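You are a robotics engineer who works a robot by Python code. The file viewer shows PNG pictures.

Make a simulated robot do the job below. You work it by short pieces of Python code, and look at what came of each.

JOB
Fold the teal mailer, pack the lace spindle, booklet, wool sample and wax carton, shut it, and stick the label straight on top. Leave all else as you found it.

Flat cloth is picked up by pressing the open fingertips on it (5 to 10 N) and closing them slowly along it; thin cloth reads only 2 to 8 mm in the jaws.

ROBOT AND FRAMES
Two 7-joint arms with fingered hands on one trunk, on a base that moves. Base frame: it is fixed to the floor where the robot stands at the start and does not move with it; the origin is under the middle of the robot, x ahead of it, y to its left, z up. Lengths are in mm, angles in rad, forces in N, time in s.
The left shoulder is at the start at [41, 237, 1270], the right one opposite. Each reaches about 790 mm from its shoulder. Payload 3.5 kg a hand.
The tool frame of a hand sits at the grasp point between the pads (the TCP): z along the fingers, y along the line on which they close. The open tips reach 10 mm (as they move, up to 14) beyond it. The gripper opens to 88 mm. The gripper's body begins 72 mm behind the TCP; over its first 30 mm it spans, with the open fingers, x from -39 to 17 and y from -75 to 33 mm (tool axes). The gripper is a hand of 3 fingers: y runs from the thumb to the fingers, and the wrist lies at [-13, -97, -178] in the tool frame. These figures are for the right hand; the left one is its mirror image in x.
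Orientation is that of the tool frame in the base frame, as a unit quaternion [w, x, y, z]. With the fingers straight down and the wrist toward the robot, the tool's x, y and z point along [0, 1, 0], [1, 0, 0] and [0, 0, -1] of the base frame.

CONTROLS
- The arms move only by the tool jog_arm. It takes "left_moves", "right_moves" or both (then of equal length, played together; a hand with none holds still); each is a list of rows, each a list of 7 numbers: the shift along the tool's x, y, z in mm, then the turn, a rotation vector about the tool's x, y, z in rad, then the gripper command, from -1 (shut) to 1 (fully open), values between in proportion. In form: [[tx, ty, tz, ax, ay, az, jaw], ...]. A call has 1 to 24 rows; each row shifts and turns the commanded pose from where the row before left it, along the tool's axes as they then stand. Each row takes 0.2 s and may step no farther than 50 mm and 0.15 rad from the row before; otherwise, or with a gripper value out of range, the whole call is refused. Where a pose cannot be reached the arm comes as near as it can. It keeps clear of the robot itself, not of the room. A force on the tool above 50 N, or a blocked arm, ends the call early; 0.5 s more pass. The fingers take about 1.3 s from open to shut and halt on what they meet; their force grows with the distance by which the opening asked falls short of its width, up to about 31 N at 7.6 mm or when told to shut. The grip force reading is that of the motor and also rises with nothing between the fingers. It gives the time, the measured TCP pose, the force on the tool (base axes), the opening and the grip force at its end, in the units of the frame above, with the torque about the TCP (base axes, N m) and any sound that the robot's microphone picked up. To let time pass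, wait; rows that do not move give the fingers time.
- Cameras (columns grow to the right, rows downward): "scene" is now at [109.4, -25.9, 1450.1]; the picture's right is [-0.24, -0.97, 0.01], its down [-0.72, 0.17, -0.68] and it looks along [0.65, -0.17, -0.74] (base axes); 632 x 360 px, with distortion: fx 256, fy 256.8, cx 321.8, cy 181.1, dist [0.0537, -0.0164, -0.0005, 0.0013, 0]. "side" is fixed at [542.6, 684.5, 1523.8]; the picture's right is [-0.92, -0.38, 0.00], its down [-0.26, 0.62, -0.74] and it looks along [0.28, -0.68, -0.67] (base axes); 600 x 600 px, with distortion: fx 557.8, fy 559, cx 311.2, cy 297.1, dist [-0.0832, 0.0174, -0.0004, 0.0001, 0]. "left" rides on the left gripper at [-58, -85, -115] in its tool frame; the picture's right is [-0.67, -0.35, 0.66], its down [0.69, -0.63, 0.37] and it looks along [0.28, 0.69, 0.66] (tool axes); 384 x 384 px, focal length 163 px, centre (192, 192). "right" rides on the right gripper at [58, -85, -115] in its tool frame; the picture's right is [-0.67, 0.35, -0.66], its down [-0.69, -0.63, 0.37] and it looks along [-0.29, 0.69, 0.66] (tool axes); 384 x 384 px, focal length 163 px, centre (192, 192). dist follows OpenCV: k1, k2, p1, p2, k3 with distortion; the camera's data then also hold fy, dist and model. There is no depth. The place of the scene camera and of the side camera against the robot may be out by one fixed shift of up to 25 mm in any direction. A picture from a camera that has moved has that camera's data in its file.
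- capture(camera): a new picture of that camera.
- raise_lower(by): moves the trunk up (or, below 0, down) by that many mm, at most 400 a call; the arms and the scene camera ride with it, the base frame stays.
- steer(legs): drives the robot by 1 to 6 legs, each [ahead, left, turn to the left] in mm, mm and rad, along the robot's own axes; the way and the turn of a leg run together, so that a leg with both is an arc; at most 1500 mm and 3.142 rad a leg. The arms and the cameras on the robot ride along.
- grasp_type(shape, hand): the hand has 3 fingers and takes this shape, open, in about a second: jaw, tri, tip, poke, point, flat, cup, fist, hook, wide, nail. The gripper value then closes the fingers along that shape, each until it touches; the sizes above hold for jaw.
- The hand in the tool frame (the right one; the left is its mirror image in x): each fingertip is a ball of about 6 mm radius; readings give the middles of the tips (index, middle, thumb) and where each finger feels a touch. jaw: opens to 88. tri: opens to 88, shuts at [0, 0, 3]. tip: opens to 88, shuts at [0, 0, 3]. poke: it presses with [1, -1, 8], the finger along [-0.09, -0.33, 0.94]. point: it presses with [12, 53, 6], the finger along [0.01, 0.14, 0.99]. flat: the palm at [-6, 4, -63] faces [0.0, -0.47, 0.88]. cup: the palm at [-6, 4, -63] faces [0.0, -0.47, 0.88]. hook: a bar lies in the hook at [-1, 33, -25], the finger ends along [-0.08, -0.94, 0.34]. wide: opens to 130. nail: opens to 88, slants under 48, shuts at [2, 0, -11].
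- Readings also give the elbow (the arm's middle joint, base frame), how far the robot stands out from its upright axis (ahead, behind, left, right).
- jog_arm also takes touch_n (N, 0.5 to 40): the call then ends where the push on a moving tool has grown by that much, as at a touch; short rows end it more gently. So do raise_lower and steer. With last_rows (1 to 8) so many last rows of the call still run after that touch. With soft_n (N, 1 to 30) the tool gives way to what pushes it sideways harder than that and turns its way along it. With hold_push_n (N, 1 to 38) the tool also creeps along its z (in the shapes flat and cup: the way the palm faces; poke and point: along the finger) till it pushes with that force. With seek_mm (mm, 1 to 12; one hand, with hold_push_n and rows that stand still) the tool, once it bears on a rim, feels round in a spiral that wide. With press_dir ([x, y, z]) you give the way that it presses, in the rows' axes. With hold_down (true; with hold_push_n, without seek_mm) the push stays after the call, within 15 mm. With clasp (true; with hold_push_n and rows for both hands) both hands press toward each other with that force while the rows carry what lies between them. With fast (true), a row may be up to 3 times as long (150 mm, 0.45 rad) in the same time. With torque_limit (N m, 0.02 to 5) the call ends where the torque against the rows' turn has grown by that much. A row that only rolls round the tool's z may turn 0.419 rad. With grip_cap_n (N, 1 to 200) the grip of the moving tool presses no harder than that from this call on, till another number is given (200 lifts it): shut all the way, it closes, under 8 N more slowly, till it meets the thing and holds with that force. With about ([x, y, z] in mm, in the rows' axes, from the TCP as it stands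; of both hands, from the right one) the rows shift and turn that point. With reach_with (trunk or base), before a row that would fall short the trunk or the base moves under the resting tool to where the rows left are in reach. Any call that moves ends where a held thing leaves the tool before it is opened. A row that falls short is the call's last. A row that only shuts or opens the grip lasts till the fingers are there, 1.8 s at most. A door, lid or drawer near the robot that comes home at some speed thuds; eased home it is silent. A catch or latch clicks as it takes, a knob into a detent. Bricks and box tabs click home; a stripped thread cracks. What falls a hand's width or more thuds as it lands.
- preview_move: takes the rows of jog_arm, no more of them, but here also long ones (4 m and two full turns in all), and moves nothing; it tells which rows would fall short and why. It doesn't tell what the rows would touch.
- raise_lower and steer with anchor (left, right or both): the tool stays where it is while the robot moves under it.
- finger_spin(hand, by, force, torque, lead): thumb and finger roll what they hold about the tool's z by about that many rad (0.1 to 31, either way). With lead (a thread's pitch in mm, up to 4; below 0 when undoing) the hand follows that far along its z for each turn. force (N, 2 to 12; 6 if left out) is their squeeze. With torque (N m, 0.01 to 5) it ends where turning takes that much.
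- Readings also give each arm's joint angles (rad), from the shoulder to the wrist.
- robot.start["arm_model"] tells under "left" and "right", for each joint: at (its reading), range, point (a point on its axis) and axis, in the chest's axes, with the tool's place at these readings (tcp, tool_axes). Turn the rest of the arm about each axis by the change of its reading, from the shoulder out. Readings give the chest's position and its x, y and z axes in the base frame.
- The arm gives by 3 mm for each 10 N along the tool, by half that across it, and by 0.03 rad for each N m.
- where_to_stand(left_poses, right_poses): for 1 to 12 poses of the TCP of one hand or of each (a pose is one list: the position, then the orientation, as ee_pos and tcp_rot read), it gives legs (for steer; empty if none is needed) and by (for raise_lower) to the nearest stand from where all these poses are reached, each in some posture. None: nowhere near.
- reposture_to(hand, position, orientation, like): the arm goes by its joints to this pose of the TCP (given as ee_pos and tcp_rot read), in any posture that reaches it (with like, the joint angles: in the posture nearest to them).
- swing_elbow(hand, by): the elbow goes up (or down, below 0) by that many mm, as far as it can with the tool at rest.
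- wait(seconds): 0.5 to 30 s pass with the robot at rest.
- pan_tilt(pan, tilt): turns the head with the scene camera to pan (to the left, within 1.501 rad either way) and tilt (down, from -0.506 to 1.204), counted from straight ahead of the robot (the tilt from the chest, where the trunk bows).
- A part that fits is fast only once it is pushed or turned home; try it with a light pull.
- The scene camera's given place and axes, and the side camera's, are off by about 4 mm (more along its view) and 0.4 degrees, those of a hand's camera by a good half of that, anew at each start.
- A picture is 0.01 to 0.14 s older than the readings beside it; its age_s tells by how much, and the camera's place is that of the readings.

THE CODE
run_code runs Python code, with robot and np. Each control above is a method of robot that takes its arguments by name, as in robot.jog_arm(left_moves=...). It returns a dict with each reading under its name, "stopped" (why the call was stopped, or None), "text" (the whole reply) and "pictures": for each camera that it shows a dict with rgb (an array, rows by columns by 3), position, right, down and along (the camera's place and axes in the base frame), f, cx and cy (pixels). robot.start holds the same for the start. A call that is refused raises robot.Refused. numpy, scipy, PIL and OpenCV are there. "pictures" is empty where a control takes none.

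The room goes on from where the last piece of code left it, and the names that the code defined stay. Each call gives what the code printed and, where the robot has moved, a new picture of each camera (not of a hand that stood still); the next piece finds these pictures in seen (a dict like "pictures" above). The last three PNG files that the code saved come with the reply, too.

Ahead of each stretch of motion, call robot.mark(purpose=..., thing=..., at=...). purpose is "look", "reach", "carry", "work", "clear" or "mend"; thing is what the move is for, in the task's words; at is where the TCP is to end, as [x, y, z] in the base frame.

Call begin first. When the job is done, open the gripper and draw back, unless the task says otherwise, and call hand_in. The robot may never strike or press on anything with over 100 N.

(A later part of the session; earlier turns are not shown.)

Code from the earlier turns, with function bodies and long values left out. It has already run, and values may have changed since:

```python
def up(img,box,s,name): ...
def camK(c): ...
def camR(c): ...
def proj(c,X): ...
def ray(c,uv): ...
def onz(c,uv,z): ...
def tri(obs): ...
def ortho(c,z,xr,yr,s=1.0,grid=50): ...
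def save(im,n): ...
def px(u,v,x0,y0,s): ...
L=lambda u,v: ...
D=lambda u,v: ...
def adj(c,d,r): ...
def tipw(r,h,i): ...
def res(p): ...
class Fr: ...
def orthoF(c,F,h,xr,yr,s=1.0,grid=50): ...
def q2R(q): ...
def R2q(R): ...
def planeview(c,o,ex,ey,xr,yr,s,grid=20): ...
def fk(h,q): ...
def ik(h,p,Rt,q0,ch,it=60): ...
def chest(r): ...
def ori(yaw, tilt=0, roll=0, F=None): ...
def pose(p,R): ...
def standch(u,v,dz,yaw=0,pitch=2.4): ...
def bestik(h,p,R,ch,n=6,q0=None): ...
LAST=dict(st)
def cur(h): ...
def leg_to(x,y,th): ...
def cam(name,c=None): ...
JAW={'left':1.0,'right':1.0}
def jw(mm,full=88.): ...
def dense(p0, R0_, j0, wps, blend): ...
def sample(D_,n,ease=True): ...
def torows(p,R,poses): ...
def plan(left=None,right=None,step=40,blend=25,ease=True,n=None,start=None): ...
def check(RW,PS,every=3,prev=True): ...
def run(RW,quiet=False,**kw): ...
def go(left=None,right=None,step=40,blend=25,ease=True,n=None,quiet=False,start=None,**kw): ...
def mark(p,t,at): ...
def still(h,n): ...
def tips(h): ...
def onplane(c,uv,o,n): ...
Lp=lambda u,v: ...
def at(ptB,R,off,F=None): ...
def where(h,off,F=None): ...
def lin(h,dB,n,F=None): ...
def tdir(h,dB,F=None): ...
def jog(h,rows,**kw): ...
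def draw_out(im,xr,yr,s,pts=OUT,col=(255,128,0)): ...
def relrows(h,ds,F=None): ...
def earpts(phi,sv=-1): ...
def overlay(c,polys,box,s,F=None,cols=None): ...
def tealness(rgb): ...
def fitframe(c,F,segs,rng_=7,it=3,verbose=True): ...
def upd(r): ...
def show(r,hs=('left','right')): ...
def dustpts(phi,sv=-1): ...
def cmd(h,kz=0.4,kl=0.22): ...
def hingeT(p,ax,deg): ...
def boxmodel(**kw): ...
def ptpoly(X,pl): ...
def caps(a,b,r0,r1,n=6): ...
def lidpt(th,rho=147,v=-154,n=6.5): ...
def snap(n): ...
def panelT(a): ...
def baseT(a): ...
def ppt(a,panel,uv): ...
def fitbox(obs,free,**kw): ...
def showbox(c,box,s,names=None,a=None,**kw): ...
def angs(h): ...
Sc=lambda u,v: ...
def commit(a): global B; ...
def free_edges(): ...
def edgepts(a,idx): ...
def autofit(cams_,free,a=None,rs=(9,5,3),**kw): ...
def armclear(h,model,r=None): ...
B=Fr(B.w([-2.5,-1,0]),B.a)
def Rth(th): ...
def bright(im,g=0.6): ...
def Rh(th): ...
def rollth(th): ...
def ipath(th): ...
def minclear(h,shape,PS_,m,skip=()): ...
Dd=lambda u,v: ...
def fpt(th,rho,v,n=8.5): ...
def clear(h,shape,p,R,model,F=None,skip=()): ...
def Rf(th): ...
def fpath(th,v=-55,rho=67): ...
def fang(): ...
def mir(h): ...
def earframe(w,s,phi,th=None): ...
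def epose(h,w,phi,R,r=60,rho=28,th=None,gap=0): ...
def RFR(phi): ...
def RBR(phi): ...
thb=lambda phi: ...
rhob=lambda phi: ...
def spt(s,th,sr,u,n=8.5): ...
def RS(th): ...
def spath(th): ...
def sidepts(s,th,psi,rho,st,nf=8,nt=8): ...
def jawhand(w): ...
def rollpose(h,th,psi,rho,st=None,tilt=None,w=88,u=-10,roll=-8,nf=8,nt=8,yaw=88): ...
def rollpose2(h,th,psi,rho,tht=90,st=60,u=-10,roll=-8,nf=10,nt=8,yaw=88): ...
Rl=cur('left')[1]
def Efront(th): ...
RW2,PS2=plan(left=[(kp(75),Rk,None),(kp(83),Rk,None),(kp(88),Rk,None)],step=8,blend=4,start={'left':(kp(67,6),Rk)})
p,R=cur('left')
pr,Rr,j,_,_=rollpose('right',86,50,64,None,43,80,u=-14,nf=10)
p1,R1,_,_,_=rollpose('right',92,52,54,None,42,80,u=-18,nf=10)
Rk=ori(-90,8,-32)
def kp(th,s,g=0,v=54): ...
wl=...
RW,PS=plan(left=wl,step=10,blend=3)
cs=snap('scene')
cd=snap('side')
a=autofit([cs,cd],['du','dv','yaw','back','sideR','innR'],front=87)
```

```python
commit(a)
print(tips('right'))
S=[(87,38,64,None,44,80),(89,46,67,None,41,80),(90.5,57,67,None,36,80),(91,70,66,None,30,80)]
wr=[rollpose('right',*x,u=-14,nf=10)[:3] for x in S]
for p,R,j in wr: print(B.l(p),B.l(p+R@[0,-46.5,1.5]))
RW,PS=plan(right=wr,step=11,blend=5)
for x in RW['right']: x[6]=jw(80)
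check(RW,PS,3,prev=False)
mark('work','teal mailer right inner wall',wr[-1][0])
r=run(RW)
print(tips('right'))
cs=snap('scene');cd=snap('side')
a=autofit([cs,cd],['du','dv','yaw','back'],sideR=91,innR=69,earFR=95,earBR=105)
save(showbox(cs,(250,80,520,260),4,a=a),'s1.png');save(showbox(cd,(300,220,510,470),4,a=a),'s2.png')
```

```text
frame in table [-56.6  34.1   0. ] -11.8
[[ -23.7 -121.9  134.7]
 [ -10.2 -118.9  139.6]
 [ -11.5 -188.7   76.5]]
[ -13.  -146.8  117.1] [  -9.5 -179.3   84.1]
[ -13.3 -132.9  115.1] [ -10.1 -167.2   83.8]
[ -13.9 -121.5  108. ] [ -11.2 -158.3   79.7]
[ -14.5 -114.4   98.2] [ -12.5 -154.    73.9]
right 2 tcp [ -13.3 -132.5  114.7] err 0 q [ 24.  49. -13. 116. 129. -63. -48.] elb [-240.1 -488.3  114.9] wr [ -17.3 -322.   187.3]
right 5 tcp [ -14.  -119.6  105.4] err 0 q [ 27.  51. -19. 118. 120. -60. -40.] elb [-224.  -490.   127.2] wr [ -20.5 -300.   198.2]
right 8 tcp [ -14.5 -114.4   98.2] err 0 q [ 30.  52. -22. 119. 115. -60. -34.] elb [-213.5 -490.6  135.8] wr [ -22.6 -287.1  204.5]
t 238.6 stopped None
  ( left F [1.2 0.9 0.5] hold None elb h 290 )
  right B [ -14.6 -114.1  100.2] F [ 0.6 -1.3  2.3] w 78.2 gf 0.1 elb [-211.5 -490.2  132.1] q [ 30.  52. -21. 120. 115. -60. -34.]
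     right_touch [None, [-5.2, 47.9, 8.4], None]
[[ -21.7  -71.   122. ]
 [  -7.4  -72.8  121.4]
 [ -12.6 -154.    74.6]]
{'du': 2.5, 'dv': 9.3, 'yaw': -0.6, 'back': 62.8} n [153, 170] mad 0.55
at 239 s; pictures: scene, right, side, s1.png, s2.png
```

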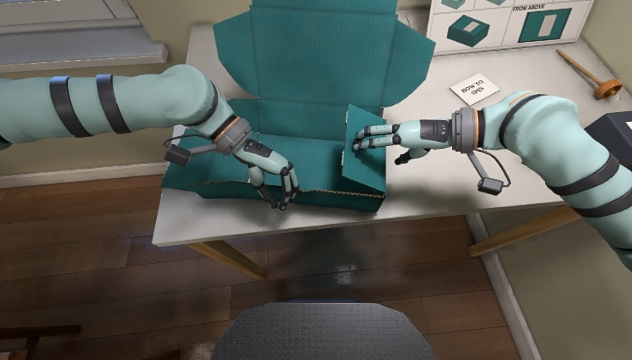

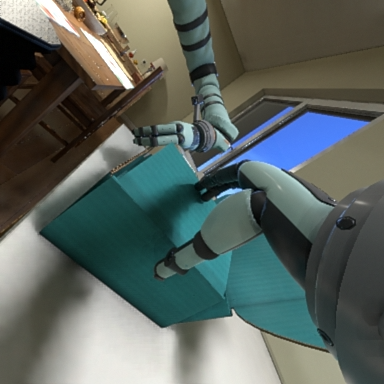

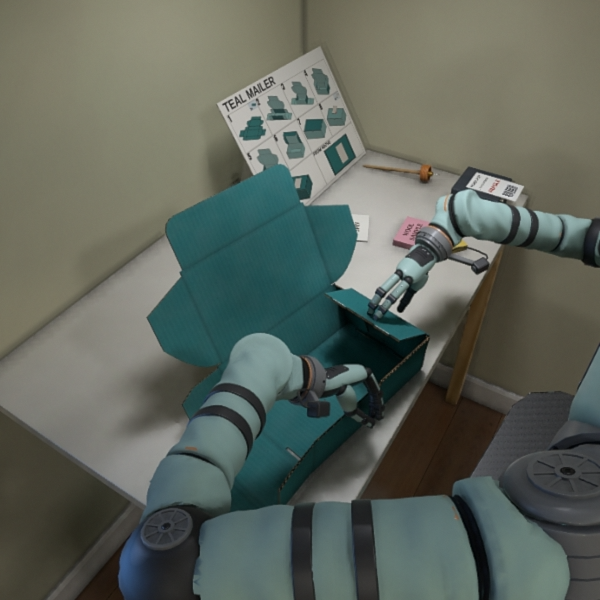

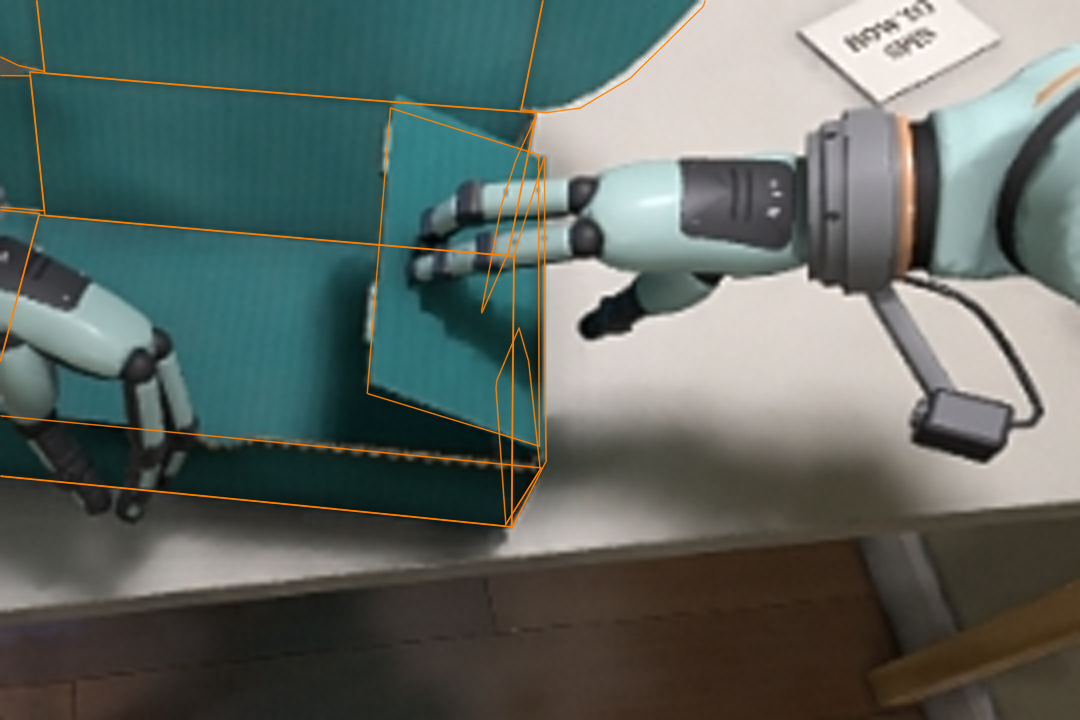

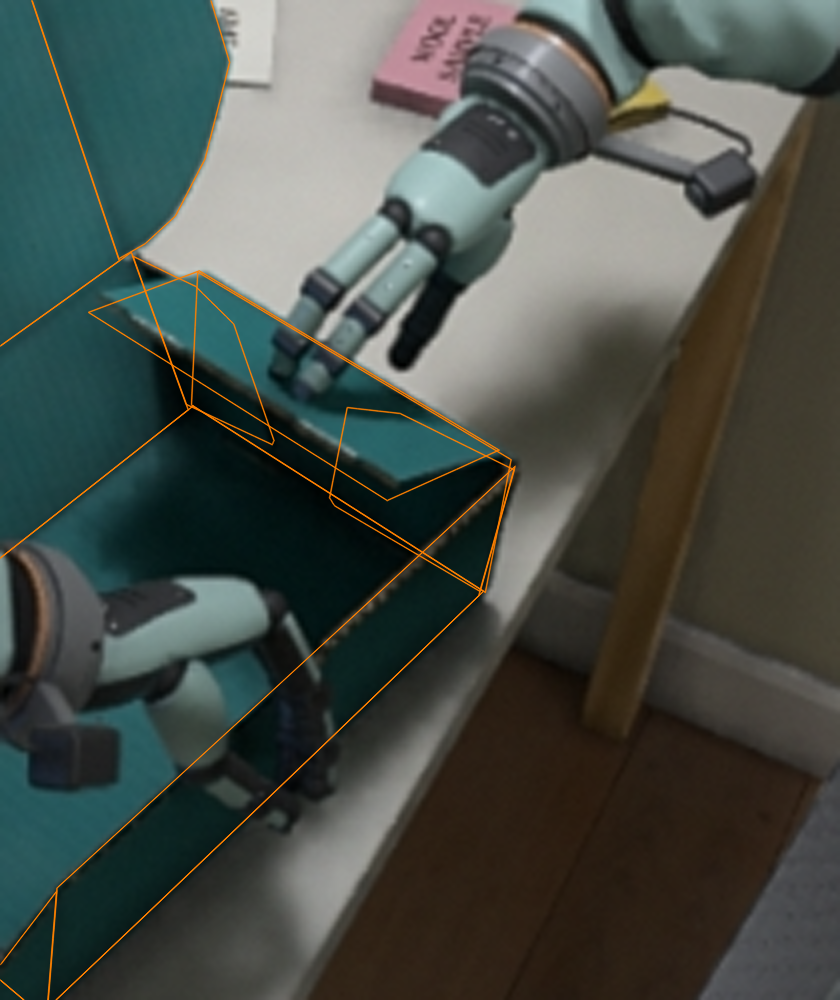

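```python
a.update(innR=63,front=86);commit(a)
print(tips('right'),tips('left'))
pr,Rr,j,_,_=rollpose('right',91,75,57,None,29,80,u=-16,nf=10);print(B.l(cur('right')[0]),B.l(pr),B.l(pr+Rr@[0,-46.5,1.5]))
def lidp(th,rho,v,n,ld=2):
    t0=np.radians(th);t1=np.radians(th+ld)
    return np.array([82+83*np.cos(t0)+(rho-83)*np.cos(t1)+n*np.sin(t1),v,-0.5+83*np.sin(t0)+(rho-83)*np.sin(t1)-n*np.cos(t1)])
FM=np.array([2,49.5,2.5])
def hook(th,rho=294,n=9,ld=2):
    R=ori(-12,np.interp(th,[60,86],[-14,-2]),-35);return at(lidp(th,rho,20,n,ld),R,FM),R
p0,R0l=cur('left')
wl=[(p0+B.d([-12,0,10]),R0l,-0.95),(p0+B.d([-6,10,50]),R0l,-0.7),(B.w([0,70,215]),ori(-50,-3,-34),0.5),(*hook(62.8,338,10),1.0),(*hook(62.8,336,24),1.0),(*hook(62.8,296,20),1.0)]
RW,PS=plan(left=wl,step=45,blend=14)
print(len(RW['left']));check(RW,PS,2)
for p,R,j in PS['left']: print(B.l(p),'w %.0f'%((j+1)*44),clear('left',jawhand((j+1)*44),p,R,boxmodel()))
q=np.array(LAST['left_joint angles']);ch=chest(LAST)
for P_ in PS['left']: q=ik('left',P_[0],P_[1],q,ch)[0]
for th in [63,75,86]:
    p,R=hook(th);q,ep,er,pts=ik('left',p,R,q,ch);print(th,'err %.0f'%ep,np.round(q*57.3),B.l(pts[3]),clear('left','jaw',p,R,boxmodel(back=th)))
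print(clear('right',jawhand(80),pr,Rr,boxmodel(back=86,lid=5,innR=75)))
```

```text
frame in table [-52.4  41.9   0. ] -12.4
[[ -23.4  -79.7  122. ]
 [  -9.1  -81.4  121.4]
 [ -13.5 -162.7   74.6]] [[-122.6   36.    72.1]
 [-110.5   35.6   64.7]
 [-118.9   50.    68.2]]
[ -15.9 -122.7  100.2] [ -16.6 -120.8   91.3] [ -14.7 -160.8   67.6]
14
left 1 tcp [-119.3   54.1  123. ] err 0 q [ 82.  66. -78. 113. 157. -66. -20.] elb [-191.2  403.4  318.2] wr [-25.8 177.1 254.6]
left 3 tcp [-67.9  61.1 163.2] err 0 q [ 89.  68. -79. 108. 158. -64.  -9.] elb [-193.1  403.6  347.7] wr [ -0.6 195.8 299.3]
left 5 tcp [-16.   67.9 202.8] err 0 q [ 96.  69. -81. 102. 157. -63.   4.] elb [-190.8  396.8  376.5] wr [ 23.  207.4 345. ]
left 7 tcp [ 51.2  60.9 240.8] err 0 q [104.  63. -84.  89. 157. -64.  16.] elb [-168.7  368.   398.6] wr [ 65.2 201.5 386.6]
left 9 tcp [125.3  47.7 278.1] err 0 q [110.  53. -88.  70. 159. -68.  26.] elb [-138.6  318.   416.4] wr [116.2 185.6 426.9]
left 11 tcp [197.4  35.9 306.4] err 0 q [114.  37. -89.  39. 162. -80.  34.] elb [-106.6  237.   415.5] wr [168.7 167.1 458.8]
left 13 tcp [183.3  35.8 269.6] err 0 q [111.  42. -91.  53. 158. -69.  33.] elb [-113.8  268.9  408.9] wr [154.5 166.9 422. ]
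every row is in reach
left fingertips at the last pose, as now bent (base frame): [[927.0, 90.0, 1072.0], [934.0, 99.0, 1064.0], [919.0, 102.0, 1073.0]]
[-127.4   45.4   86.4] w 4 {'palm': '46 front', 'wrist': '52 front', 'cam': '103 front', 'index': '33 front', 'middle': '16 front', 'thumb': '25 front'}
[-119.3   54.1  123. ] w 15 {'palm': '83 front', 'wrist': '90 front', 'cam': '140 front', 'index': '48 front', 'middle': '35 front', 'thumb': '43 front'}
[-93.9  57.7 143.4] w 26 {'palm': '107 front', 'wrist': '115 front', 'cam': '164 front', 'index': '56 front', 'middle': '48 front', 'thumb': '51 front'}
[-67.9  61.1 163.2] w 37 {'palm': '135 front', 'wrist': '142 front', 'cam': '188 front', 'index': '78 front', 'middle': '74 front', 'thumb': '71 front'}
[-42.   64.5 183. ] w 48 {'palm': '156 innR', 'wrist': '153 dustL', 'cam': '212 front', 'index': '107 innR', 'middle': '106 front', 'thumb': '96 front'}
[-16.   67.9 202.8] w 59 {'palm': '142 lid', 'wrist': '147 dustL', 'cam': '216 dustL', 'index': '118 innR', 'middle': '117 innR', 'thumb': '122 front'}
[ 14.2  67.5 222.1] w 68 {'palm': '123 tuck', 'wrist': '139 tuck', 'cam': '205 tuck', 'index': '125 lid', 'middle': '109 lid', 'thumb': '151 front'}
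[ 51.2  60.9 240.8] w 72 {'palm': '97 tuck', 'wrist': '120 tuck', 'cam': '184 tuck', 'index': '95 tuck', 'middle': '80 lid', 'thumb': '132 tuck'}
[ 88.2  54.3 259.5] w 76 {'palm': '71 tuck', 'wrist': '102 tuck', 'cam': '166 tuck', 'index': '65 tuck', 'middle': '51 tuck', 'thumb': '109 tuck'}
[125.3  47.7 278.1] w 80 {'palm': '49 tuck', 'wrist': '89 tuck', 'cam': '153 tuck', 'index': '35 tuck', 'middle': '23 tuck', 'thumb': '87 tuck'}
[162.3  41.1 296.8] w 85 {'palm': '45 tuck', 'wrist': '84 tuck', 'cam': '148 tuck', 'index': '8 tuck', 'middle': '-0 tuck', 'thumb': '73 tuck'}
[197.4  35.9 306.4] w 88 {'palm': '55 tuck', 'wrist': '81 tuck', 'cam': '144 tuck', 'index': '17 tuck', 'middle': '17 tuck', 'thumb': '59 tuck'}
[190.8  35.8 282.2] w 88 {'palm': '30 tuck', 'wrist': '61 tuck', 'cam': '124 tuck', 'index': '12 tuck', 'middle': '18 tuck', 'thumb': '45 tuck'}
[183.3  35.8 269.6] w 88 {'palm': '16 tuck', 'wrist': '53 tuck', 'cam': '117 tuck', 'index': '9 tuck', 'middle': '9 tuck', 'thumb': '40 tuck'}
63 err 0 [112.  45. -92.  58. 156. -66.  35.] [-120.8  281.7  416.1] {'palm': '19 tuck', 'wrist': '61 tuck', 'cam': '125 tuck', 'index': '-2 tuck', 'middle': '-1 tuck', 'thumb': '50 tuck'}
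75 err 0 [119.  59. -97.  87. 144. -49.  44.] [-166.3  335.   454.3] {'palm': '18 tuck', 'wrist': '61 tuck', 'cam': '125 tuck', 'index': '-1 tuck', 'middle': '1 tuck', 'thumb': '50 tuck'}
86 err 0 [ 128.   68. -105.  107.  129.  -35.   57.] [-210.   361.8  484.5] {'palm': '18 tuck', 'wrist': '62 tuck', 'cam': '125 tuck', 'index': '0 tuck', 'middle': '2 tuck', 'thumb': '49 tuck'}
{'palm': '43 dustR', 'wrist': '37 dustR', 'cam': '106 dustR', 'index': '2 innR', 'middle': '3 innR', 'thumb': '16 sideR'}
at 239 s; pictures: scene, side
```

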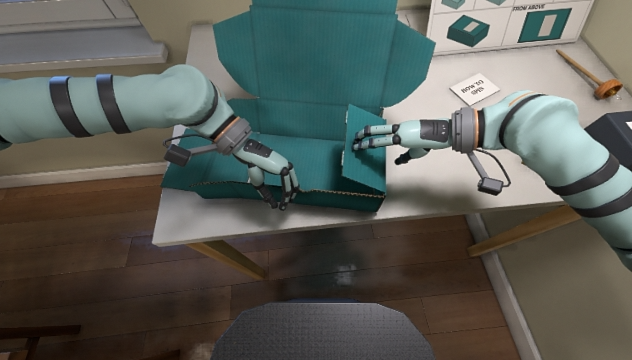

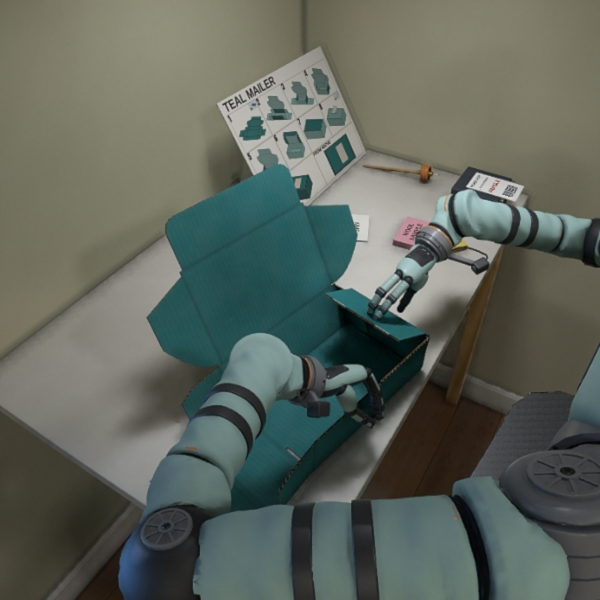

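```python
def hook(th,rho=294,n=9,ld=2):
    R=ori(-12,np.interp(th,[60,86],[-14,-2]),-28);return at(lidp(th,rho,20,n,ld),R,FM),R
pr,Rr,j,_,_=rollpose('right',91,75,58,None,33,80,u=-16,nf=10)
RWr,_=plan(right=[(pr,Rr,j)],step=6,ease=False,start={'right':cmd('right')})
for x in RWr['right']: x[6]=jw(80)
mark('work','teal mailer right inner wall',pr)
r=run(RWr)
wl=[(p0+B.d([-12,0,10]),R0l,-0.95),(p0+B.d([-6,10,50]),R0l,-0.7),(B.w([0,70,225]),ori(-50,-3,-28),0.5),(*hook(62.8,343,-22),1.0),(*hook(62.8,338,24),1.0),(*hook(62.8,296,20),1.0)]
RW,PS=plan(left=wl,step=45,blend=14)
print(minclear('left','jaw',PS['left'][5:],boxmodel()))
mark('reach','teal mailer lid',wl[-1][0])
r=run(RW)
cs=snap('scene');cd=snap('side')
a=autofit([cs,cd],['du','dv','yaw','back','lid'],innR=73)
save(showbox(cs,(250,80,520,260),4,a=a),'s1.png');save(showbox(cd,(130,120,510,470),3,a=a),'s2.png')
```

```text
t 239.4 stopped None
  ( left F [-0.3 -0.  -0.1] hold None elb h 290 )
  right B [ -15.1 -118.3   90.9] F [-0.  -1.6  5.3] w 78.4 gf 0.0 elb [-220.7 -494.   122.2] q [ 28.  50. -21. 118. 115. -58. -38.]
     right_touch [[5.2, 45.2, 6.7], [-6.2, 47.2, 9.3], None]
{'palm': '21 tuck', 'wrist': '61 tuck', 'cam': '124 tuck', 'index': '9 tuck', 'middle': '9 tuck', 'thumb': '46 tuck'}
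t 242.7 stopped None
  left B [183.9  34.1 268.9] F [ 0.5  0.1 -0.1] w 86.5 gf 0.0 elb [-108.5  265.6  386.4] q [106.  41. -73.  54. 136. -79.  46.]
  ( right F [ 0.2 -0.2  4.1] hold None elb h 121 )
{'du': -0.1, 'dv': 0.8, 'yaw': -0.1, 'back': 64.3, 'lid': 2.2} n [184, 156] mad 0.54
at 243 s; pictures: scene, right, left, side, s1.png, s2.png
```

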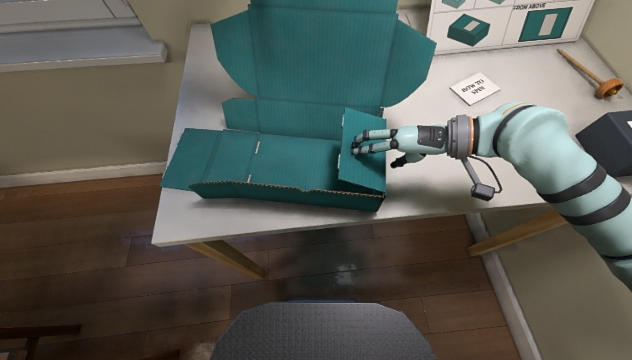

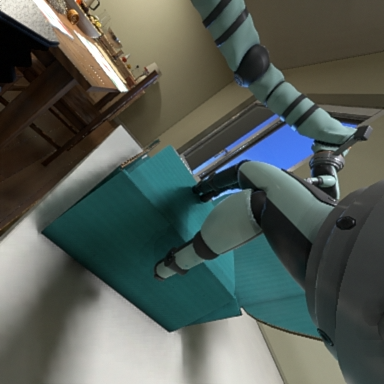

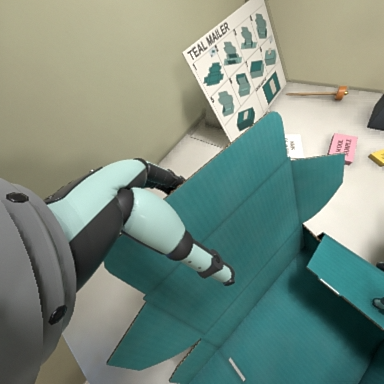

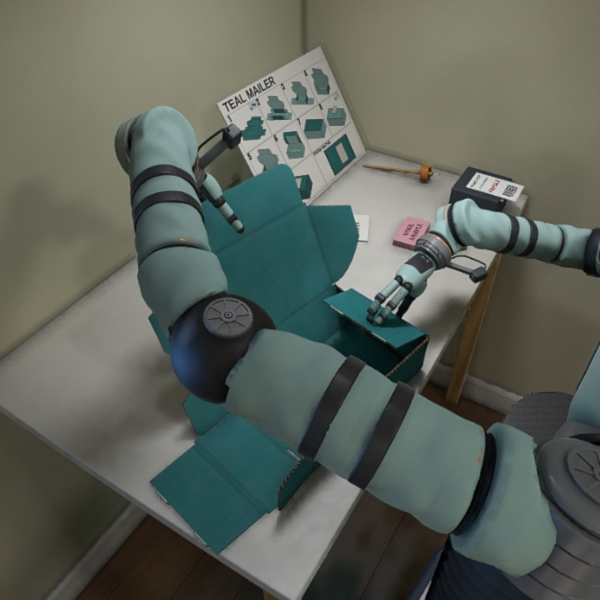

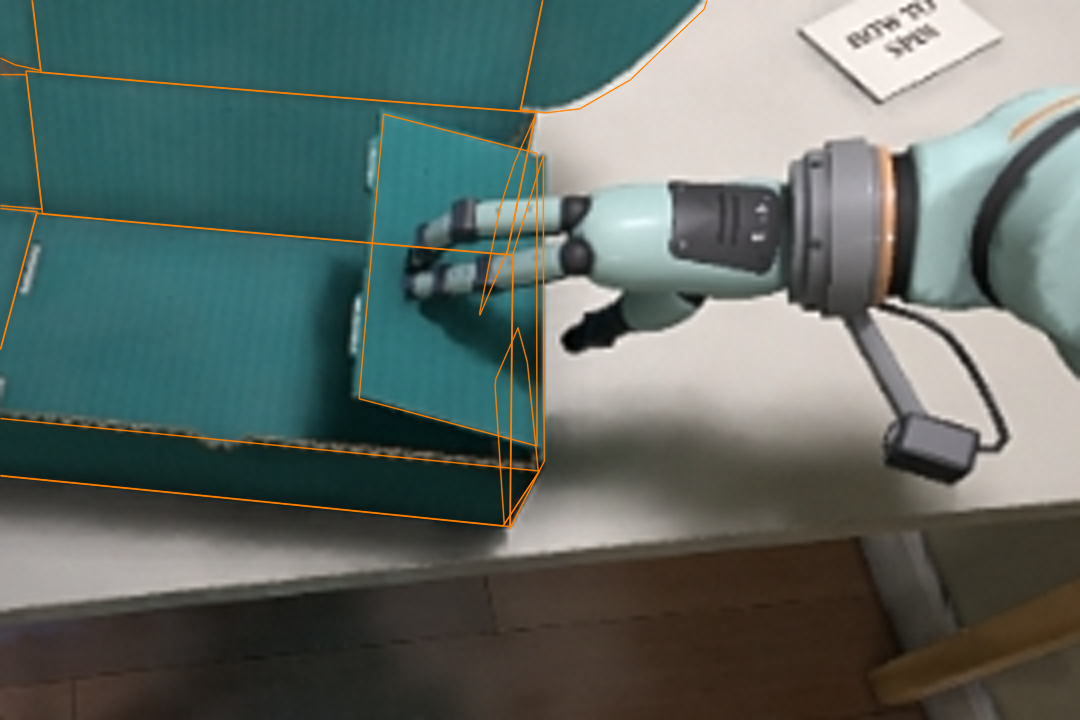

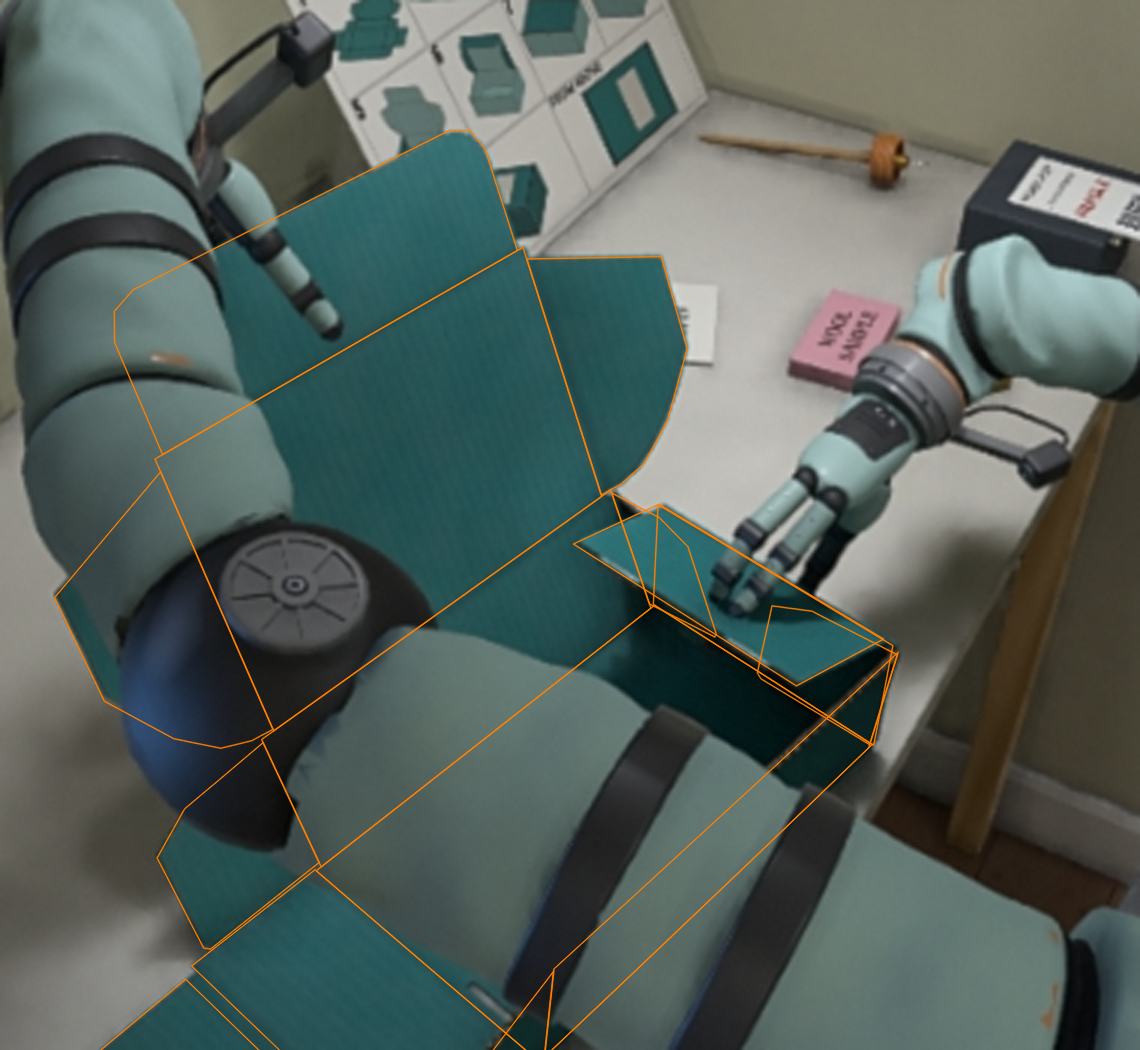

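```python
commit(a)
wl=[(*hook(th),None) for th in [66,72,79,86.5]]
RW,PS=plan(left=wl,step=16,blend=6)
mark('work','teal mailer back wall',wl[-1][0])
r=run(RW)
cs=snap('scene');cd=snap('side')
a=autofit([cs,cd],['du','dv','yaw','back','lid','tuck'],back=84,lid=5,earBR=100)
save(showbox(cs,(250,60,520,260),4,a=a),'s1.png');save(showbox(snap('right'),(0,80,384,384),3,a=a),'s2.png')
```

```text
frame in table [-52.3  42.6   0. ] -12.5
t 245.1 stopped None
  left B [ 55.3  31.3 299.1] F [ 0.3  0.2 -0.1] w 86.5 gf 0.1 elb [-190.4  376.5  428.9] q [109.  67. -75. 107. 114. -59.  75.]
  ( right F [-0.3  0.8  2.2] hold None elb h 124 )
{'du': -1.1, 'dv': 2.5, 'yaw': -0.3, 'back': 85.5, 'lid': 2.6, 'tuck': 5.2} n [195, 65] mad 0.48
at 245 s; pictures: scene, left, side, s1.png, s2.png
```

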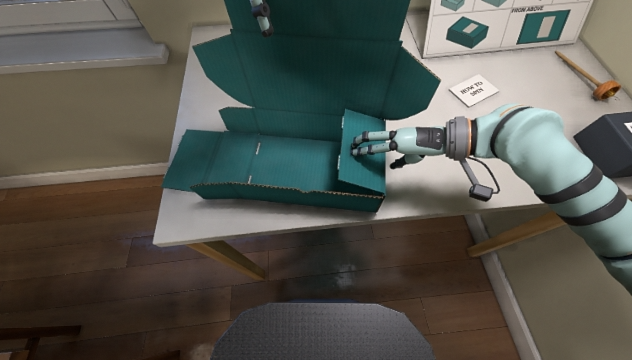

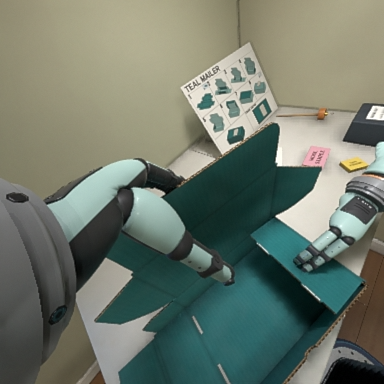

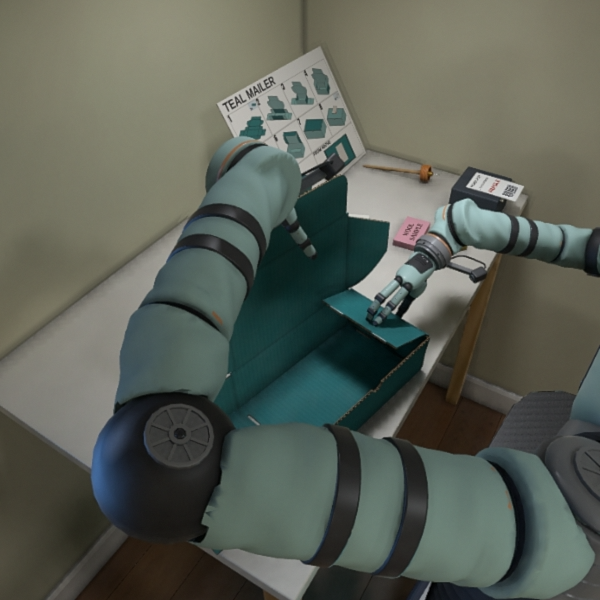

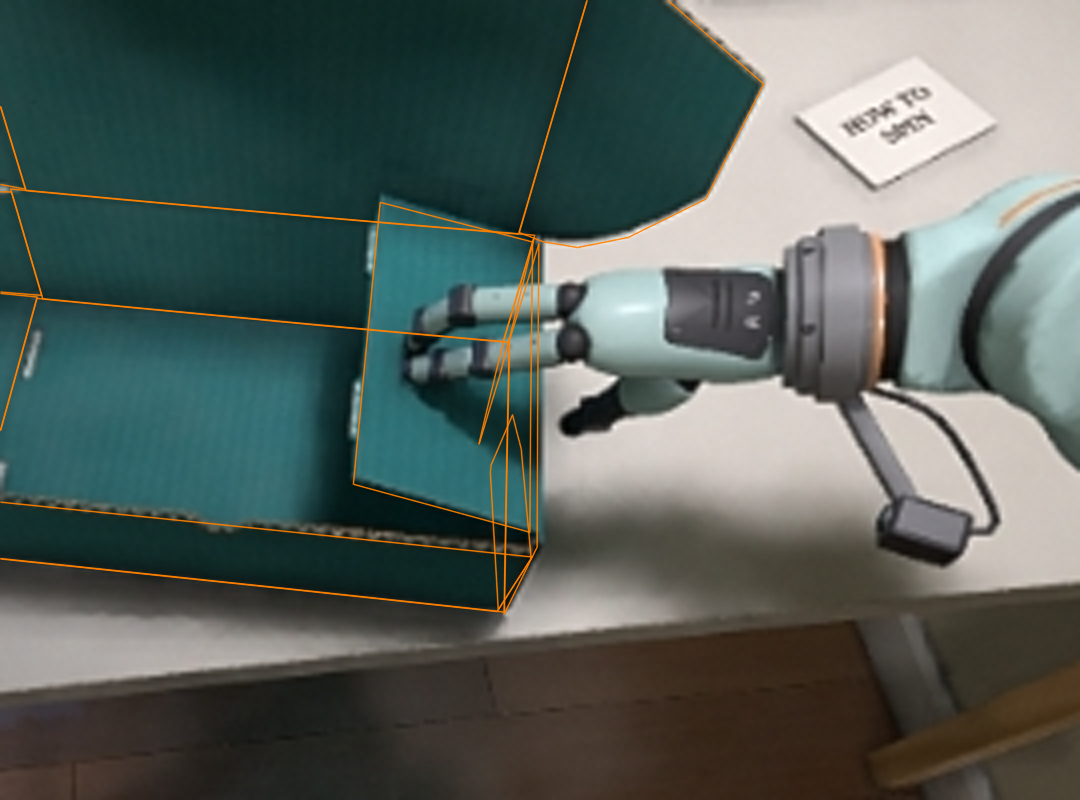

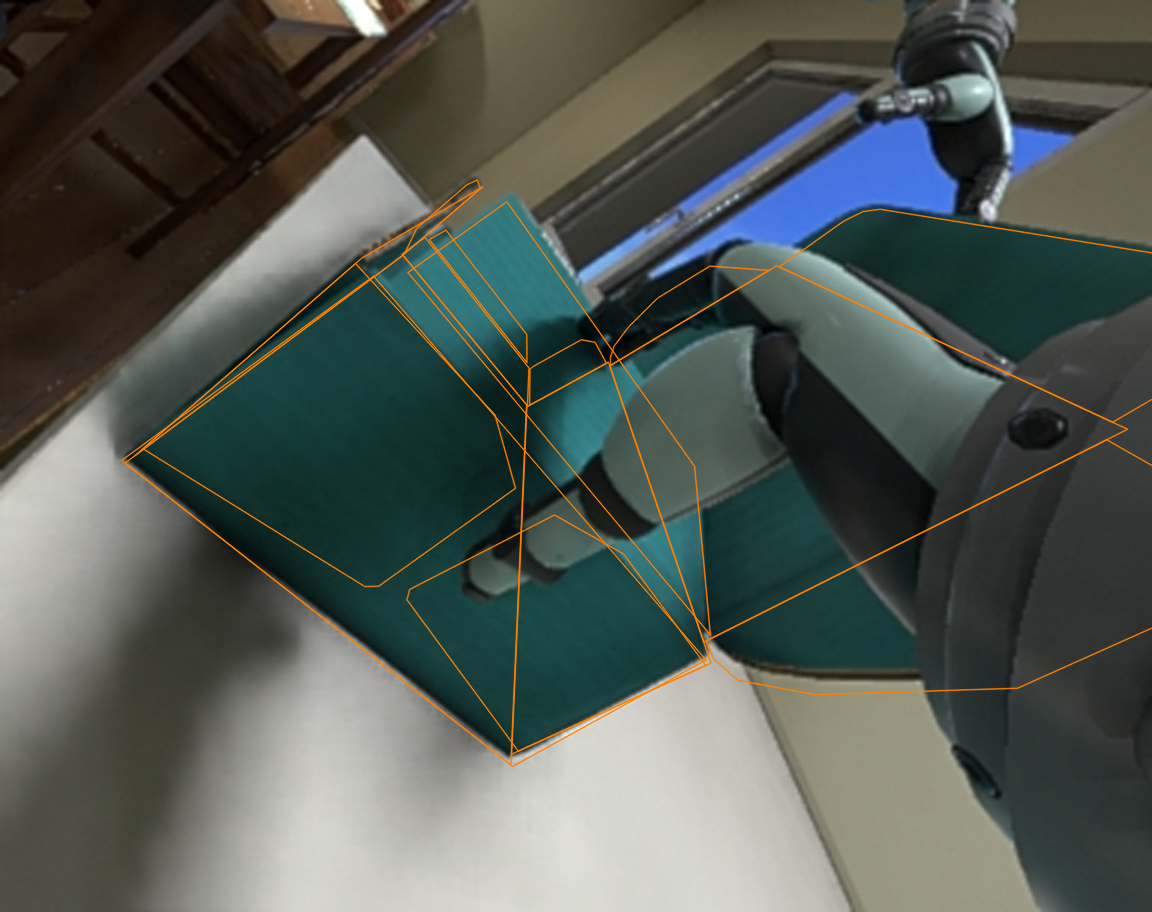

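```python
a['dv']=1.6;a['tuck']=0;commit(a)
S2=[(90,86,60,62,10),(90,103,58,55,10),(90,120,55,48,9),(90,136,52,43,8),(90,152,49,39,7.5)]
wr=[]
for th,ps,rho,st,nf in S2:
    p,R,j,tilt,w=rollpose('right',th,ps,rho,st,u=-12,nf=nf,nt=7.5,yaw=90);wr.append((p,R,j))
    print(ps,B.l(p),'tilt %.0f w %.0f'%(tilt,w),clear('right',jawhand(w),p,R,boxmodel(sideR=th,innR=ps)))
RW,PS=plan(right=wr,step=12,blend=4,ease=False,start={'right':cmd('right')})
print(len(RW['right']),np.round([(x[6]+1)*44 for x in RW['right']],1))
mark('work','teal mailer right inner wall',wr[-1][0])
r=run(RW,grip_cap_n=14)
print(tips('right'))
cs=snap('scene');cd=snap('side');cl=snap('left')
a=autofit([cs,cd],['du','dv','yaw','back'],sideR=90,innR=152,earBR=92,earFR=92)
save(showbox(cs,(250,60,520,260),4,a=a),'s1.png');save(showbox(cl,(160,180,384,384),5,a=a,names=['innR','sideR','base']),'s2.png')
```

```text
frame in table [-53.2  43.9   0. ] -12.8
86 [ -11.5 -110.6   84. ] tilt 29 w 69 {'palm': '39 dustR', 'wrist': '29 dustR', 'cam': '98 dustR', 'index': '1 innR', 'middle': '3 innR', 'thumb': '-0 sideR'}
103 [ -12.3 -110.1   71.4] tilt 22 w 64 {'palm': '38 innR', 'wrist': '28 dustR', 'cam': '94 sideR', 'index': '1 innR', 'middle': '3 innR', 'thumb': '-1 sideR'}
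120 [ -13.  -112.9   59.2] tilt 16 w 55 {'palm': '29 innR', 'wrist': '29 dustR', 'cam': '89 sideR', 'index': '0 innR', 'middle': '2 innR', 'thumb': '-1 sideR'}
136 [ -13.6 -117.5   50.2] tilt 11 w 44 {'palm': '22 innR', 'wrist': '31 dustR', 'cam': '86 sideR', 'index': '-1 innR', 'middle': '1 innR', 'thumb': '-1 sideR'}
152 [ -13.9 -123.4   43.7] tilt 8 w 31 {'palm': '16 innR', 'wrist': '32 dustR', 'cam': '86 sideR', 'index': '-1 innR', 'middle': '-0 innR', 'thumb': '-1 sideR'}
8 [70.  67.2 65.3 61.8 57.1 50.9 43.7 31.3]
t 247.2 stopped stopped in row 8 (right hand): the held thing left the tool; the commanded pose is now the measured one
  ( left F [1.  0.3 0.8] hold None elb h 428 )
  right B [ -13.7 -118.4   49.2] F [-0.   0.6  1.1] w 53.4 gf 5.4 elb [-167.5 -492.7  159.7] q [ 40.  53. -36. 121.  96. -66. -13.]
     right_touch [[4.6, 31.6, 5.8], None, [0.2, -25.0, 4.1]]
[[ -18.5  -82.7   51.6]
 [  -5.4  -83.9   54.1]
 [ -12.4 -146.4   40.5]]
{'du': 1.6, 'dv': -3.6, 'yaw': 0.6, 'back': 87.1} n [196, 81] mad 0.70
at 248 s; pictures: scene, right, side, s1.png, s2.png
```

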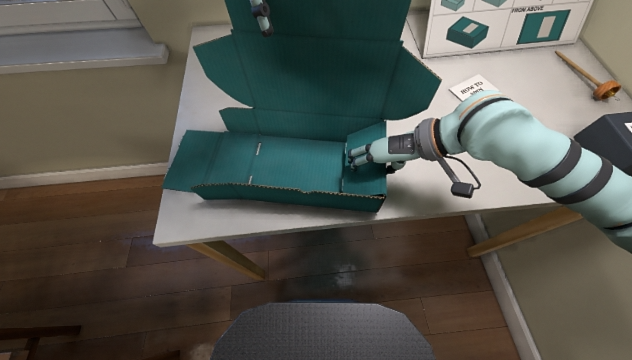

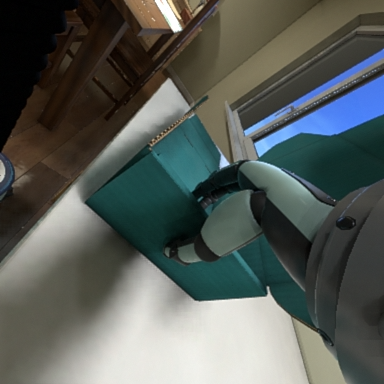

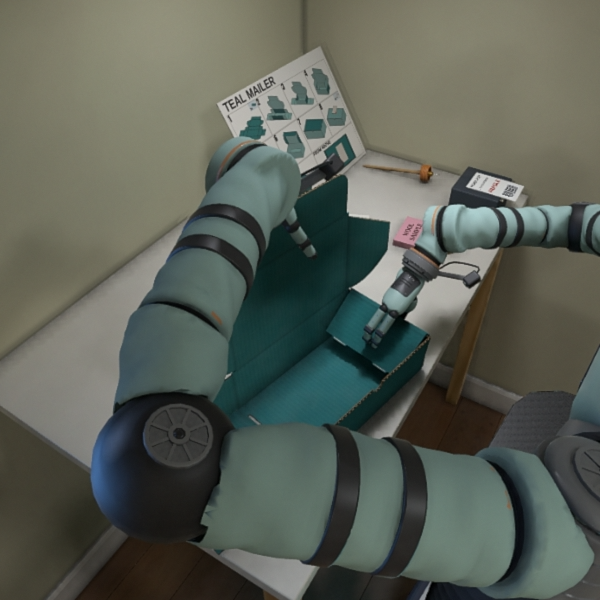

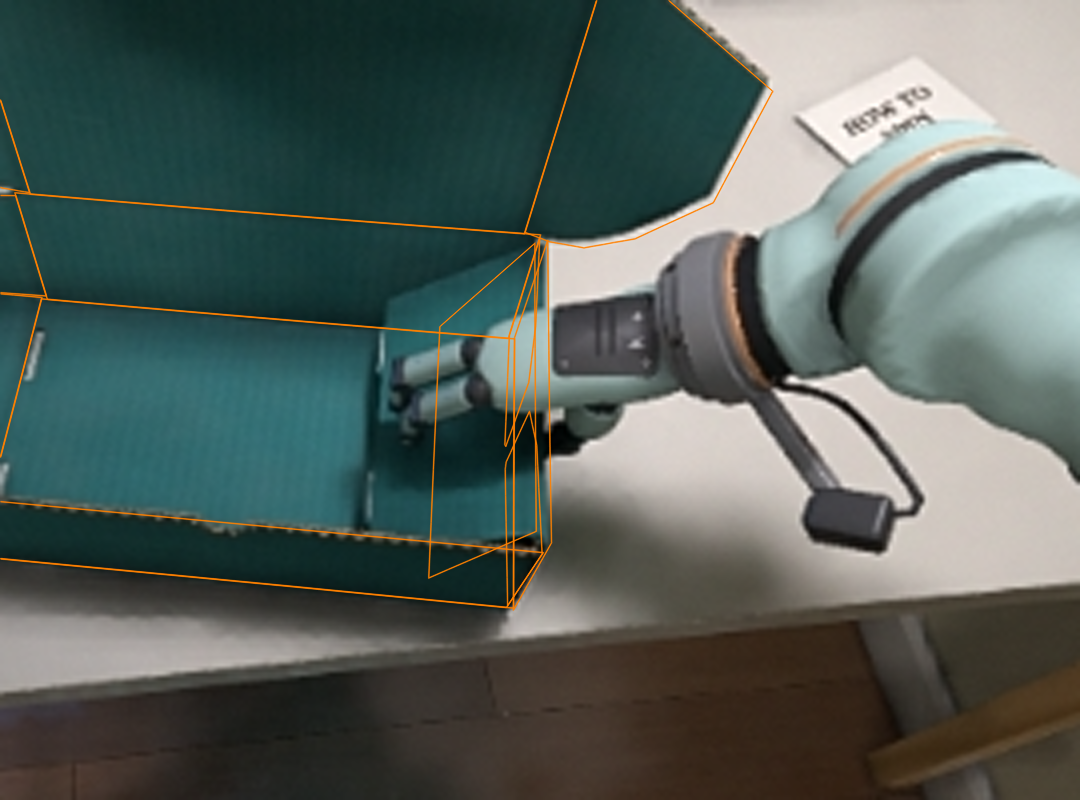

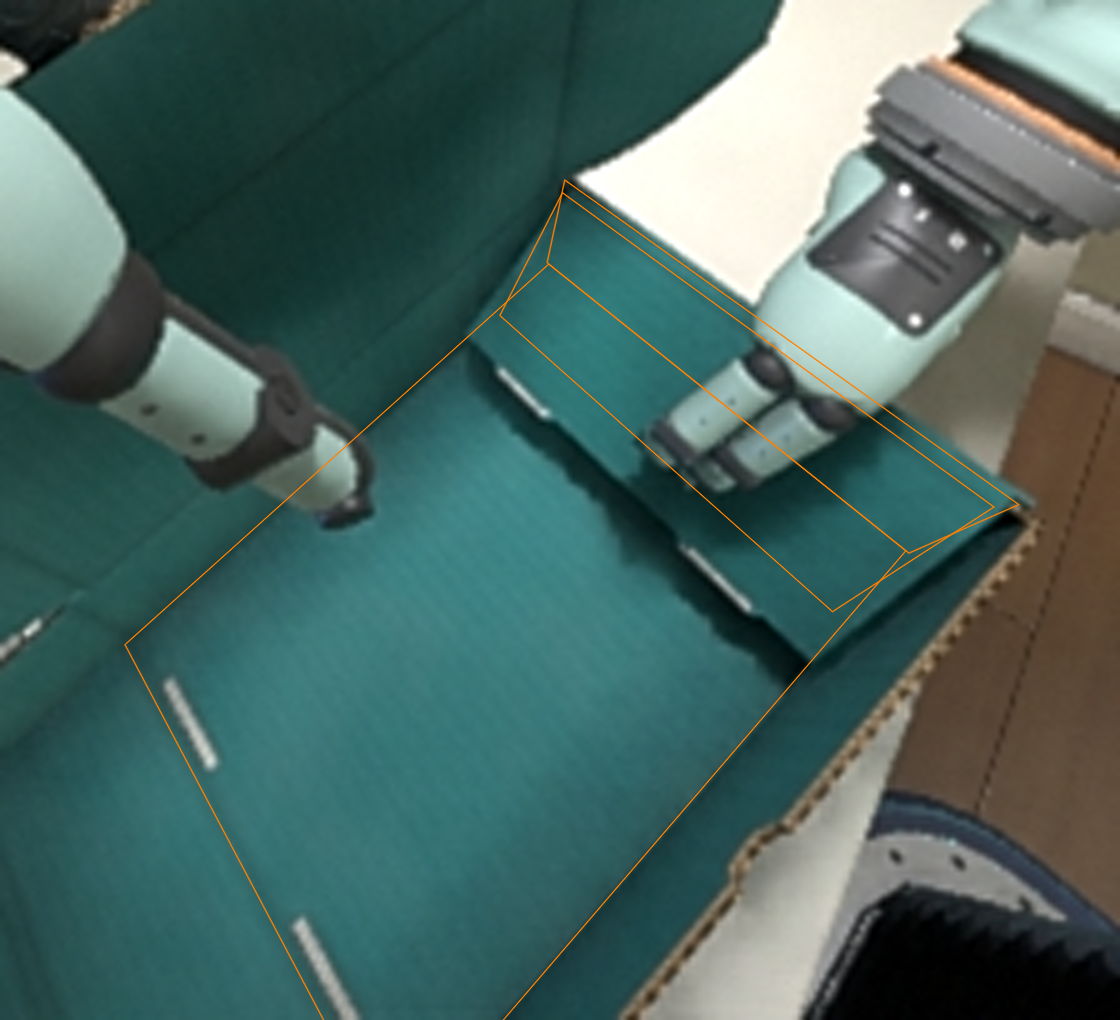

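```python
print(LAST['text'])
S2=[(90,146,50,40,7.5),(90,160,47,38,7.5),(90,172,45,37,7.5),(90,182,44,37,7.5)]
wr=[]
for th,ps,rho,st,nf in S2:
    p,R,j,tilt,w=rollpose('right',th,ps,rho,st,u=-12,nf=nf,nt=7.5,yaw=90);wr.append((p,R,j))
    print(ps,B.l(p),'tilt %.0f w %.0f'%(tilt,w))
JAW['right']=jw(50)
RW,PS=plan(right=wr,step=3.2,blend=2,ease=False)
print(len(RW['right']),np.round([(x[6]+1)*44 for x in RW['right']],1))
```

```text
t: 247.2
left_ee_pos: [802.7, 140.4, 1101.3]
left_tcp_rot: [0.101, 0.855, 0.458, -0.221]
left_contact_force: [1.0, -0.1, 0.8]
left_torque: [-0.01, 0.0, 0.02]
left_grip_width: 86.5
left_finger_force: 0.0
left_shape: jaw
left_fingertips: [[-4.8, 49.7, 2.7], [8.9, 49.2, 3.5], [-0.1, -49.7, 1.5]]
left_joint angles: [1.894, 1.171, -1.309, 1.873, 1.998, -1.04, 1.314]
left_elbow: [695.2, 549.2, 1230.9]
right_ee_pos: [683.3, 26.9, 851.7]
right_tcp_rot: [0.087, 0.179, 0.977, 0.079]
right_contact_force: [0.2, 0.6, 1.1]
right_torque: [0.03, -0.01, 0.01]
right_grip_width: 53.4
right_finger_force: 5.4
right_shape: jaw
right_fingertips: [[4.6, 35.6, 3.6], [-8.7, 34.6, 2.8], [-0.2, -29.2, 3.4]]
right_touch: [[4.6, 31.6, 5.8], -, [0.2, -25.0, 4.1]]
right_joint angles: [0.703, 0.927, -0.628, 2.103, 1.669, -1.159, -0.229]
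right_elbow: [404.6, -266.5, 962.2]
right joints allow a turn about the tool's z of: [2.094, -4.189]
trunk travel left (down, up): [-196.0, 258.0]
robot x, y, heading: [295.1, 226.0, -0.256]
stands out: [585.0, 249.0, 478.0, 521.0]
chest position: [318.6, 220.3, 1118.5]
chest axes: [[0.9508, -0.2527, -0.1792], [0.257, 0.9664, 0.0003], [0.1731, -0.0463, 0.9838]]
head pan, tilt: [-0.002, 0.922]
stops so far: 1
stopped in row 8 (right hand): the held thing left the tool; the commanded pose is now the measured one
146 [ -13.8 -121.2   45.7] tilt 9 w 36
160 [ -14.  -126.6   42.1] tilt 7 w 25
172 [ -14.1 -131.2   40.2] tilt 6 w 15
182 [ -14.2 -135.    39.6] tilt 5 w 8
8 [44.2 38.5 33.3 28.5 23.6 17.8 12.5  7.5]
at 248 s; pictures: none, as the robot has not moved
```

```python
rows=RW['right']+[[0,0,0,0,0,0,-1.0]]*3
r=jog('right',rows,grip_cap_n=20)
print(tips('right'))
cs=snap('scene');cd=snap('side');cl=snap('left')
a=autofit([cs,cd],['du','dv','yaw','back'],sideR=90,innR=178,earBR=90,earFR=90,back=87)
save(showbox(cs,(250,60,520,260),4,a=a),'s1.png');up(cl['rgb'],(220,200,384,364),6,'s2.png')
```

```text
t 250.6 stopped None
  ( left F [ 1.1 -0.3  1. ] hold None elb h 428 )
  right B [ -13.1 -133.9   40.1] F [-0.4  0.4  2. ] w 20.4 gf 20.2 elb [-162.7 -496.   171. ] q [ 43.  55. -39. 121.  95. -70.  -9.]
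     right_mean force [-0.28, -0.12, 0.44]
     right_touch [[3.8, 12.9, 4.2], [-8.8, 12.8, 4.6], [0.0, -10.0, 1.9]]
[[ -16.2 -117.5   38.1]
 [  -4.1 -117.4   39.4]
 [ -12.1 -146.4   37. ]]
{'du': 0.7, 'dv': -5.1, 'yaw': 0.9, 'back': 87.0} n [197, 84] mad 0.64
at 251 s; pictures: scene, right, side, s1.png, s2.png
```

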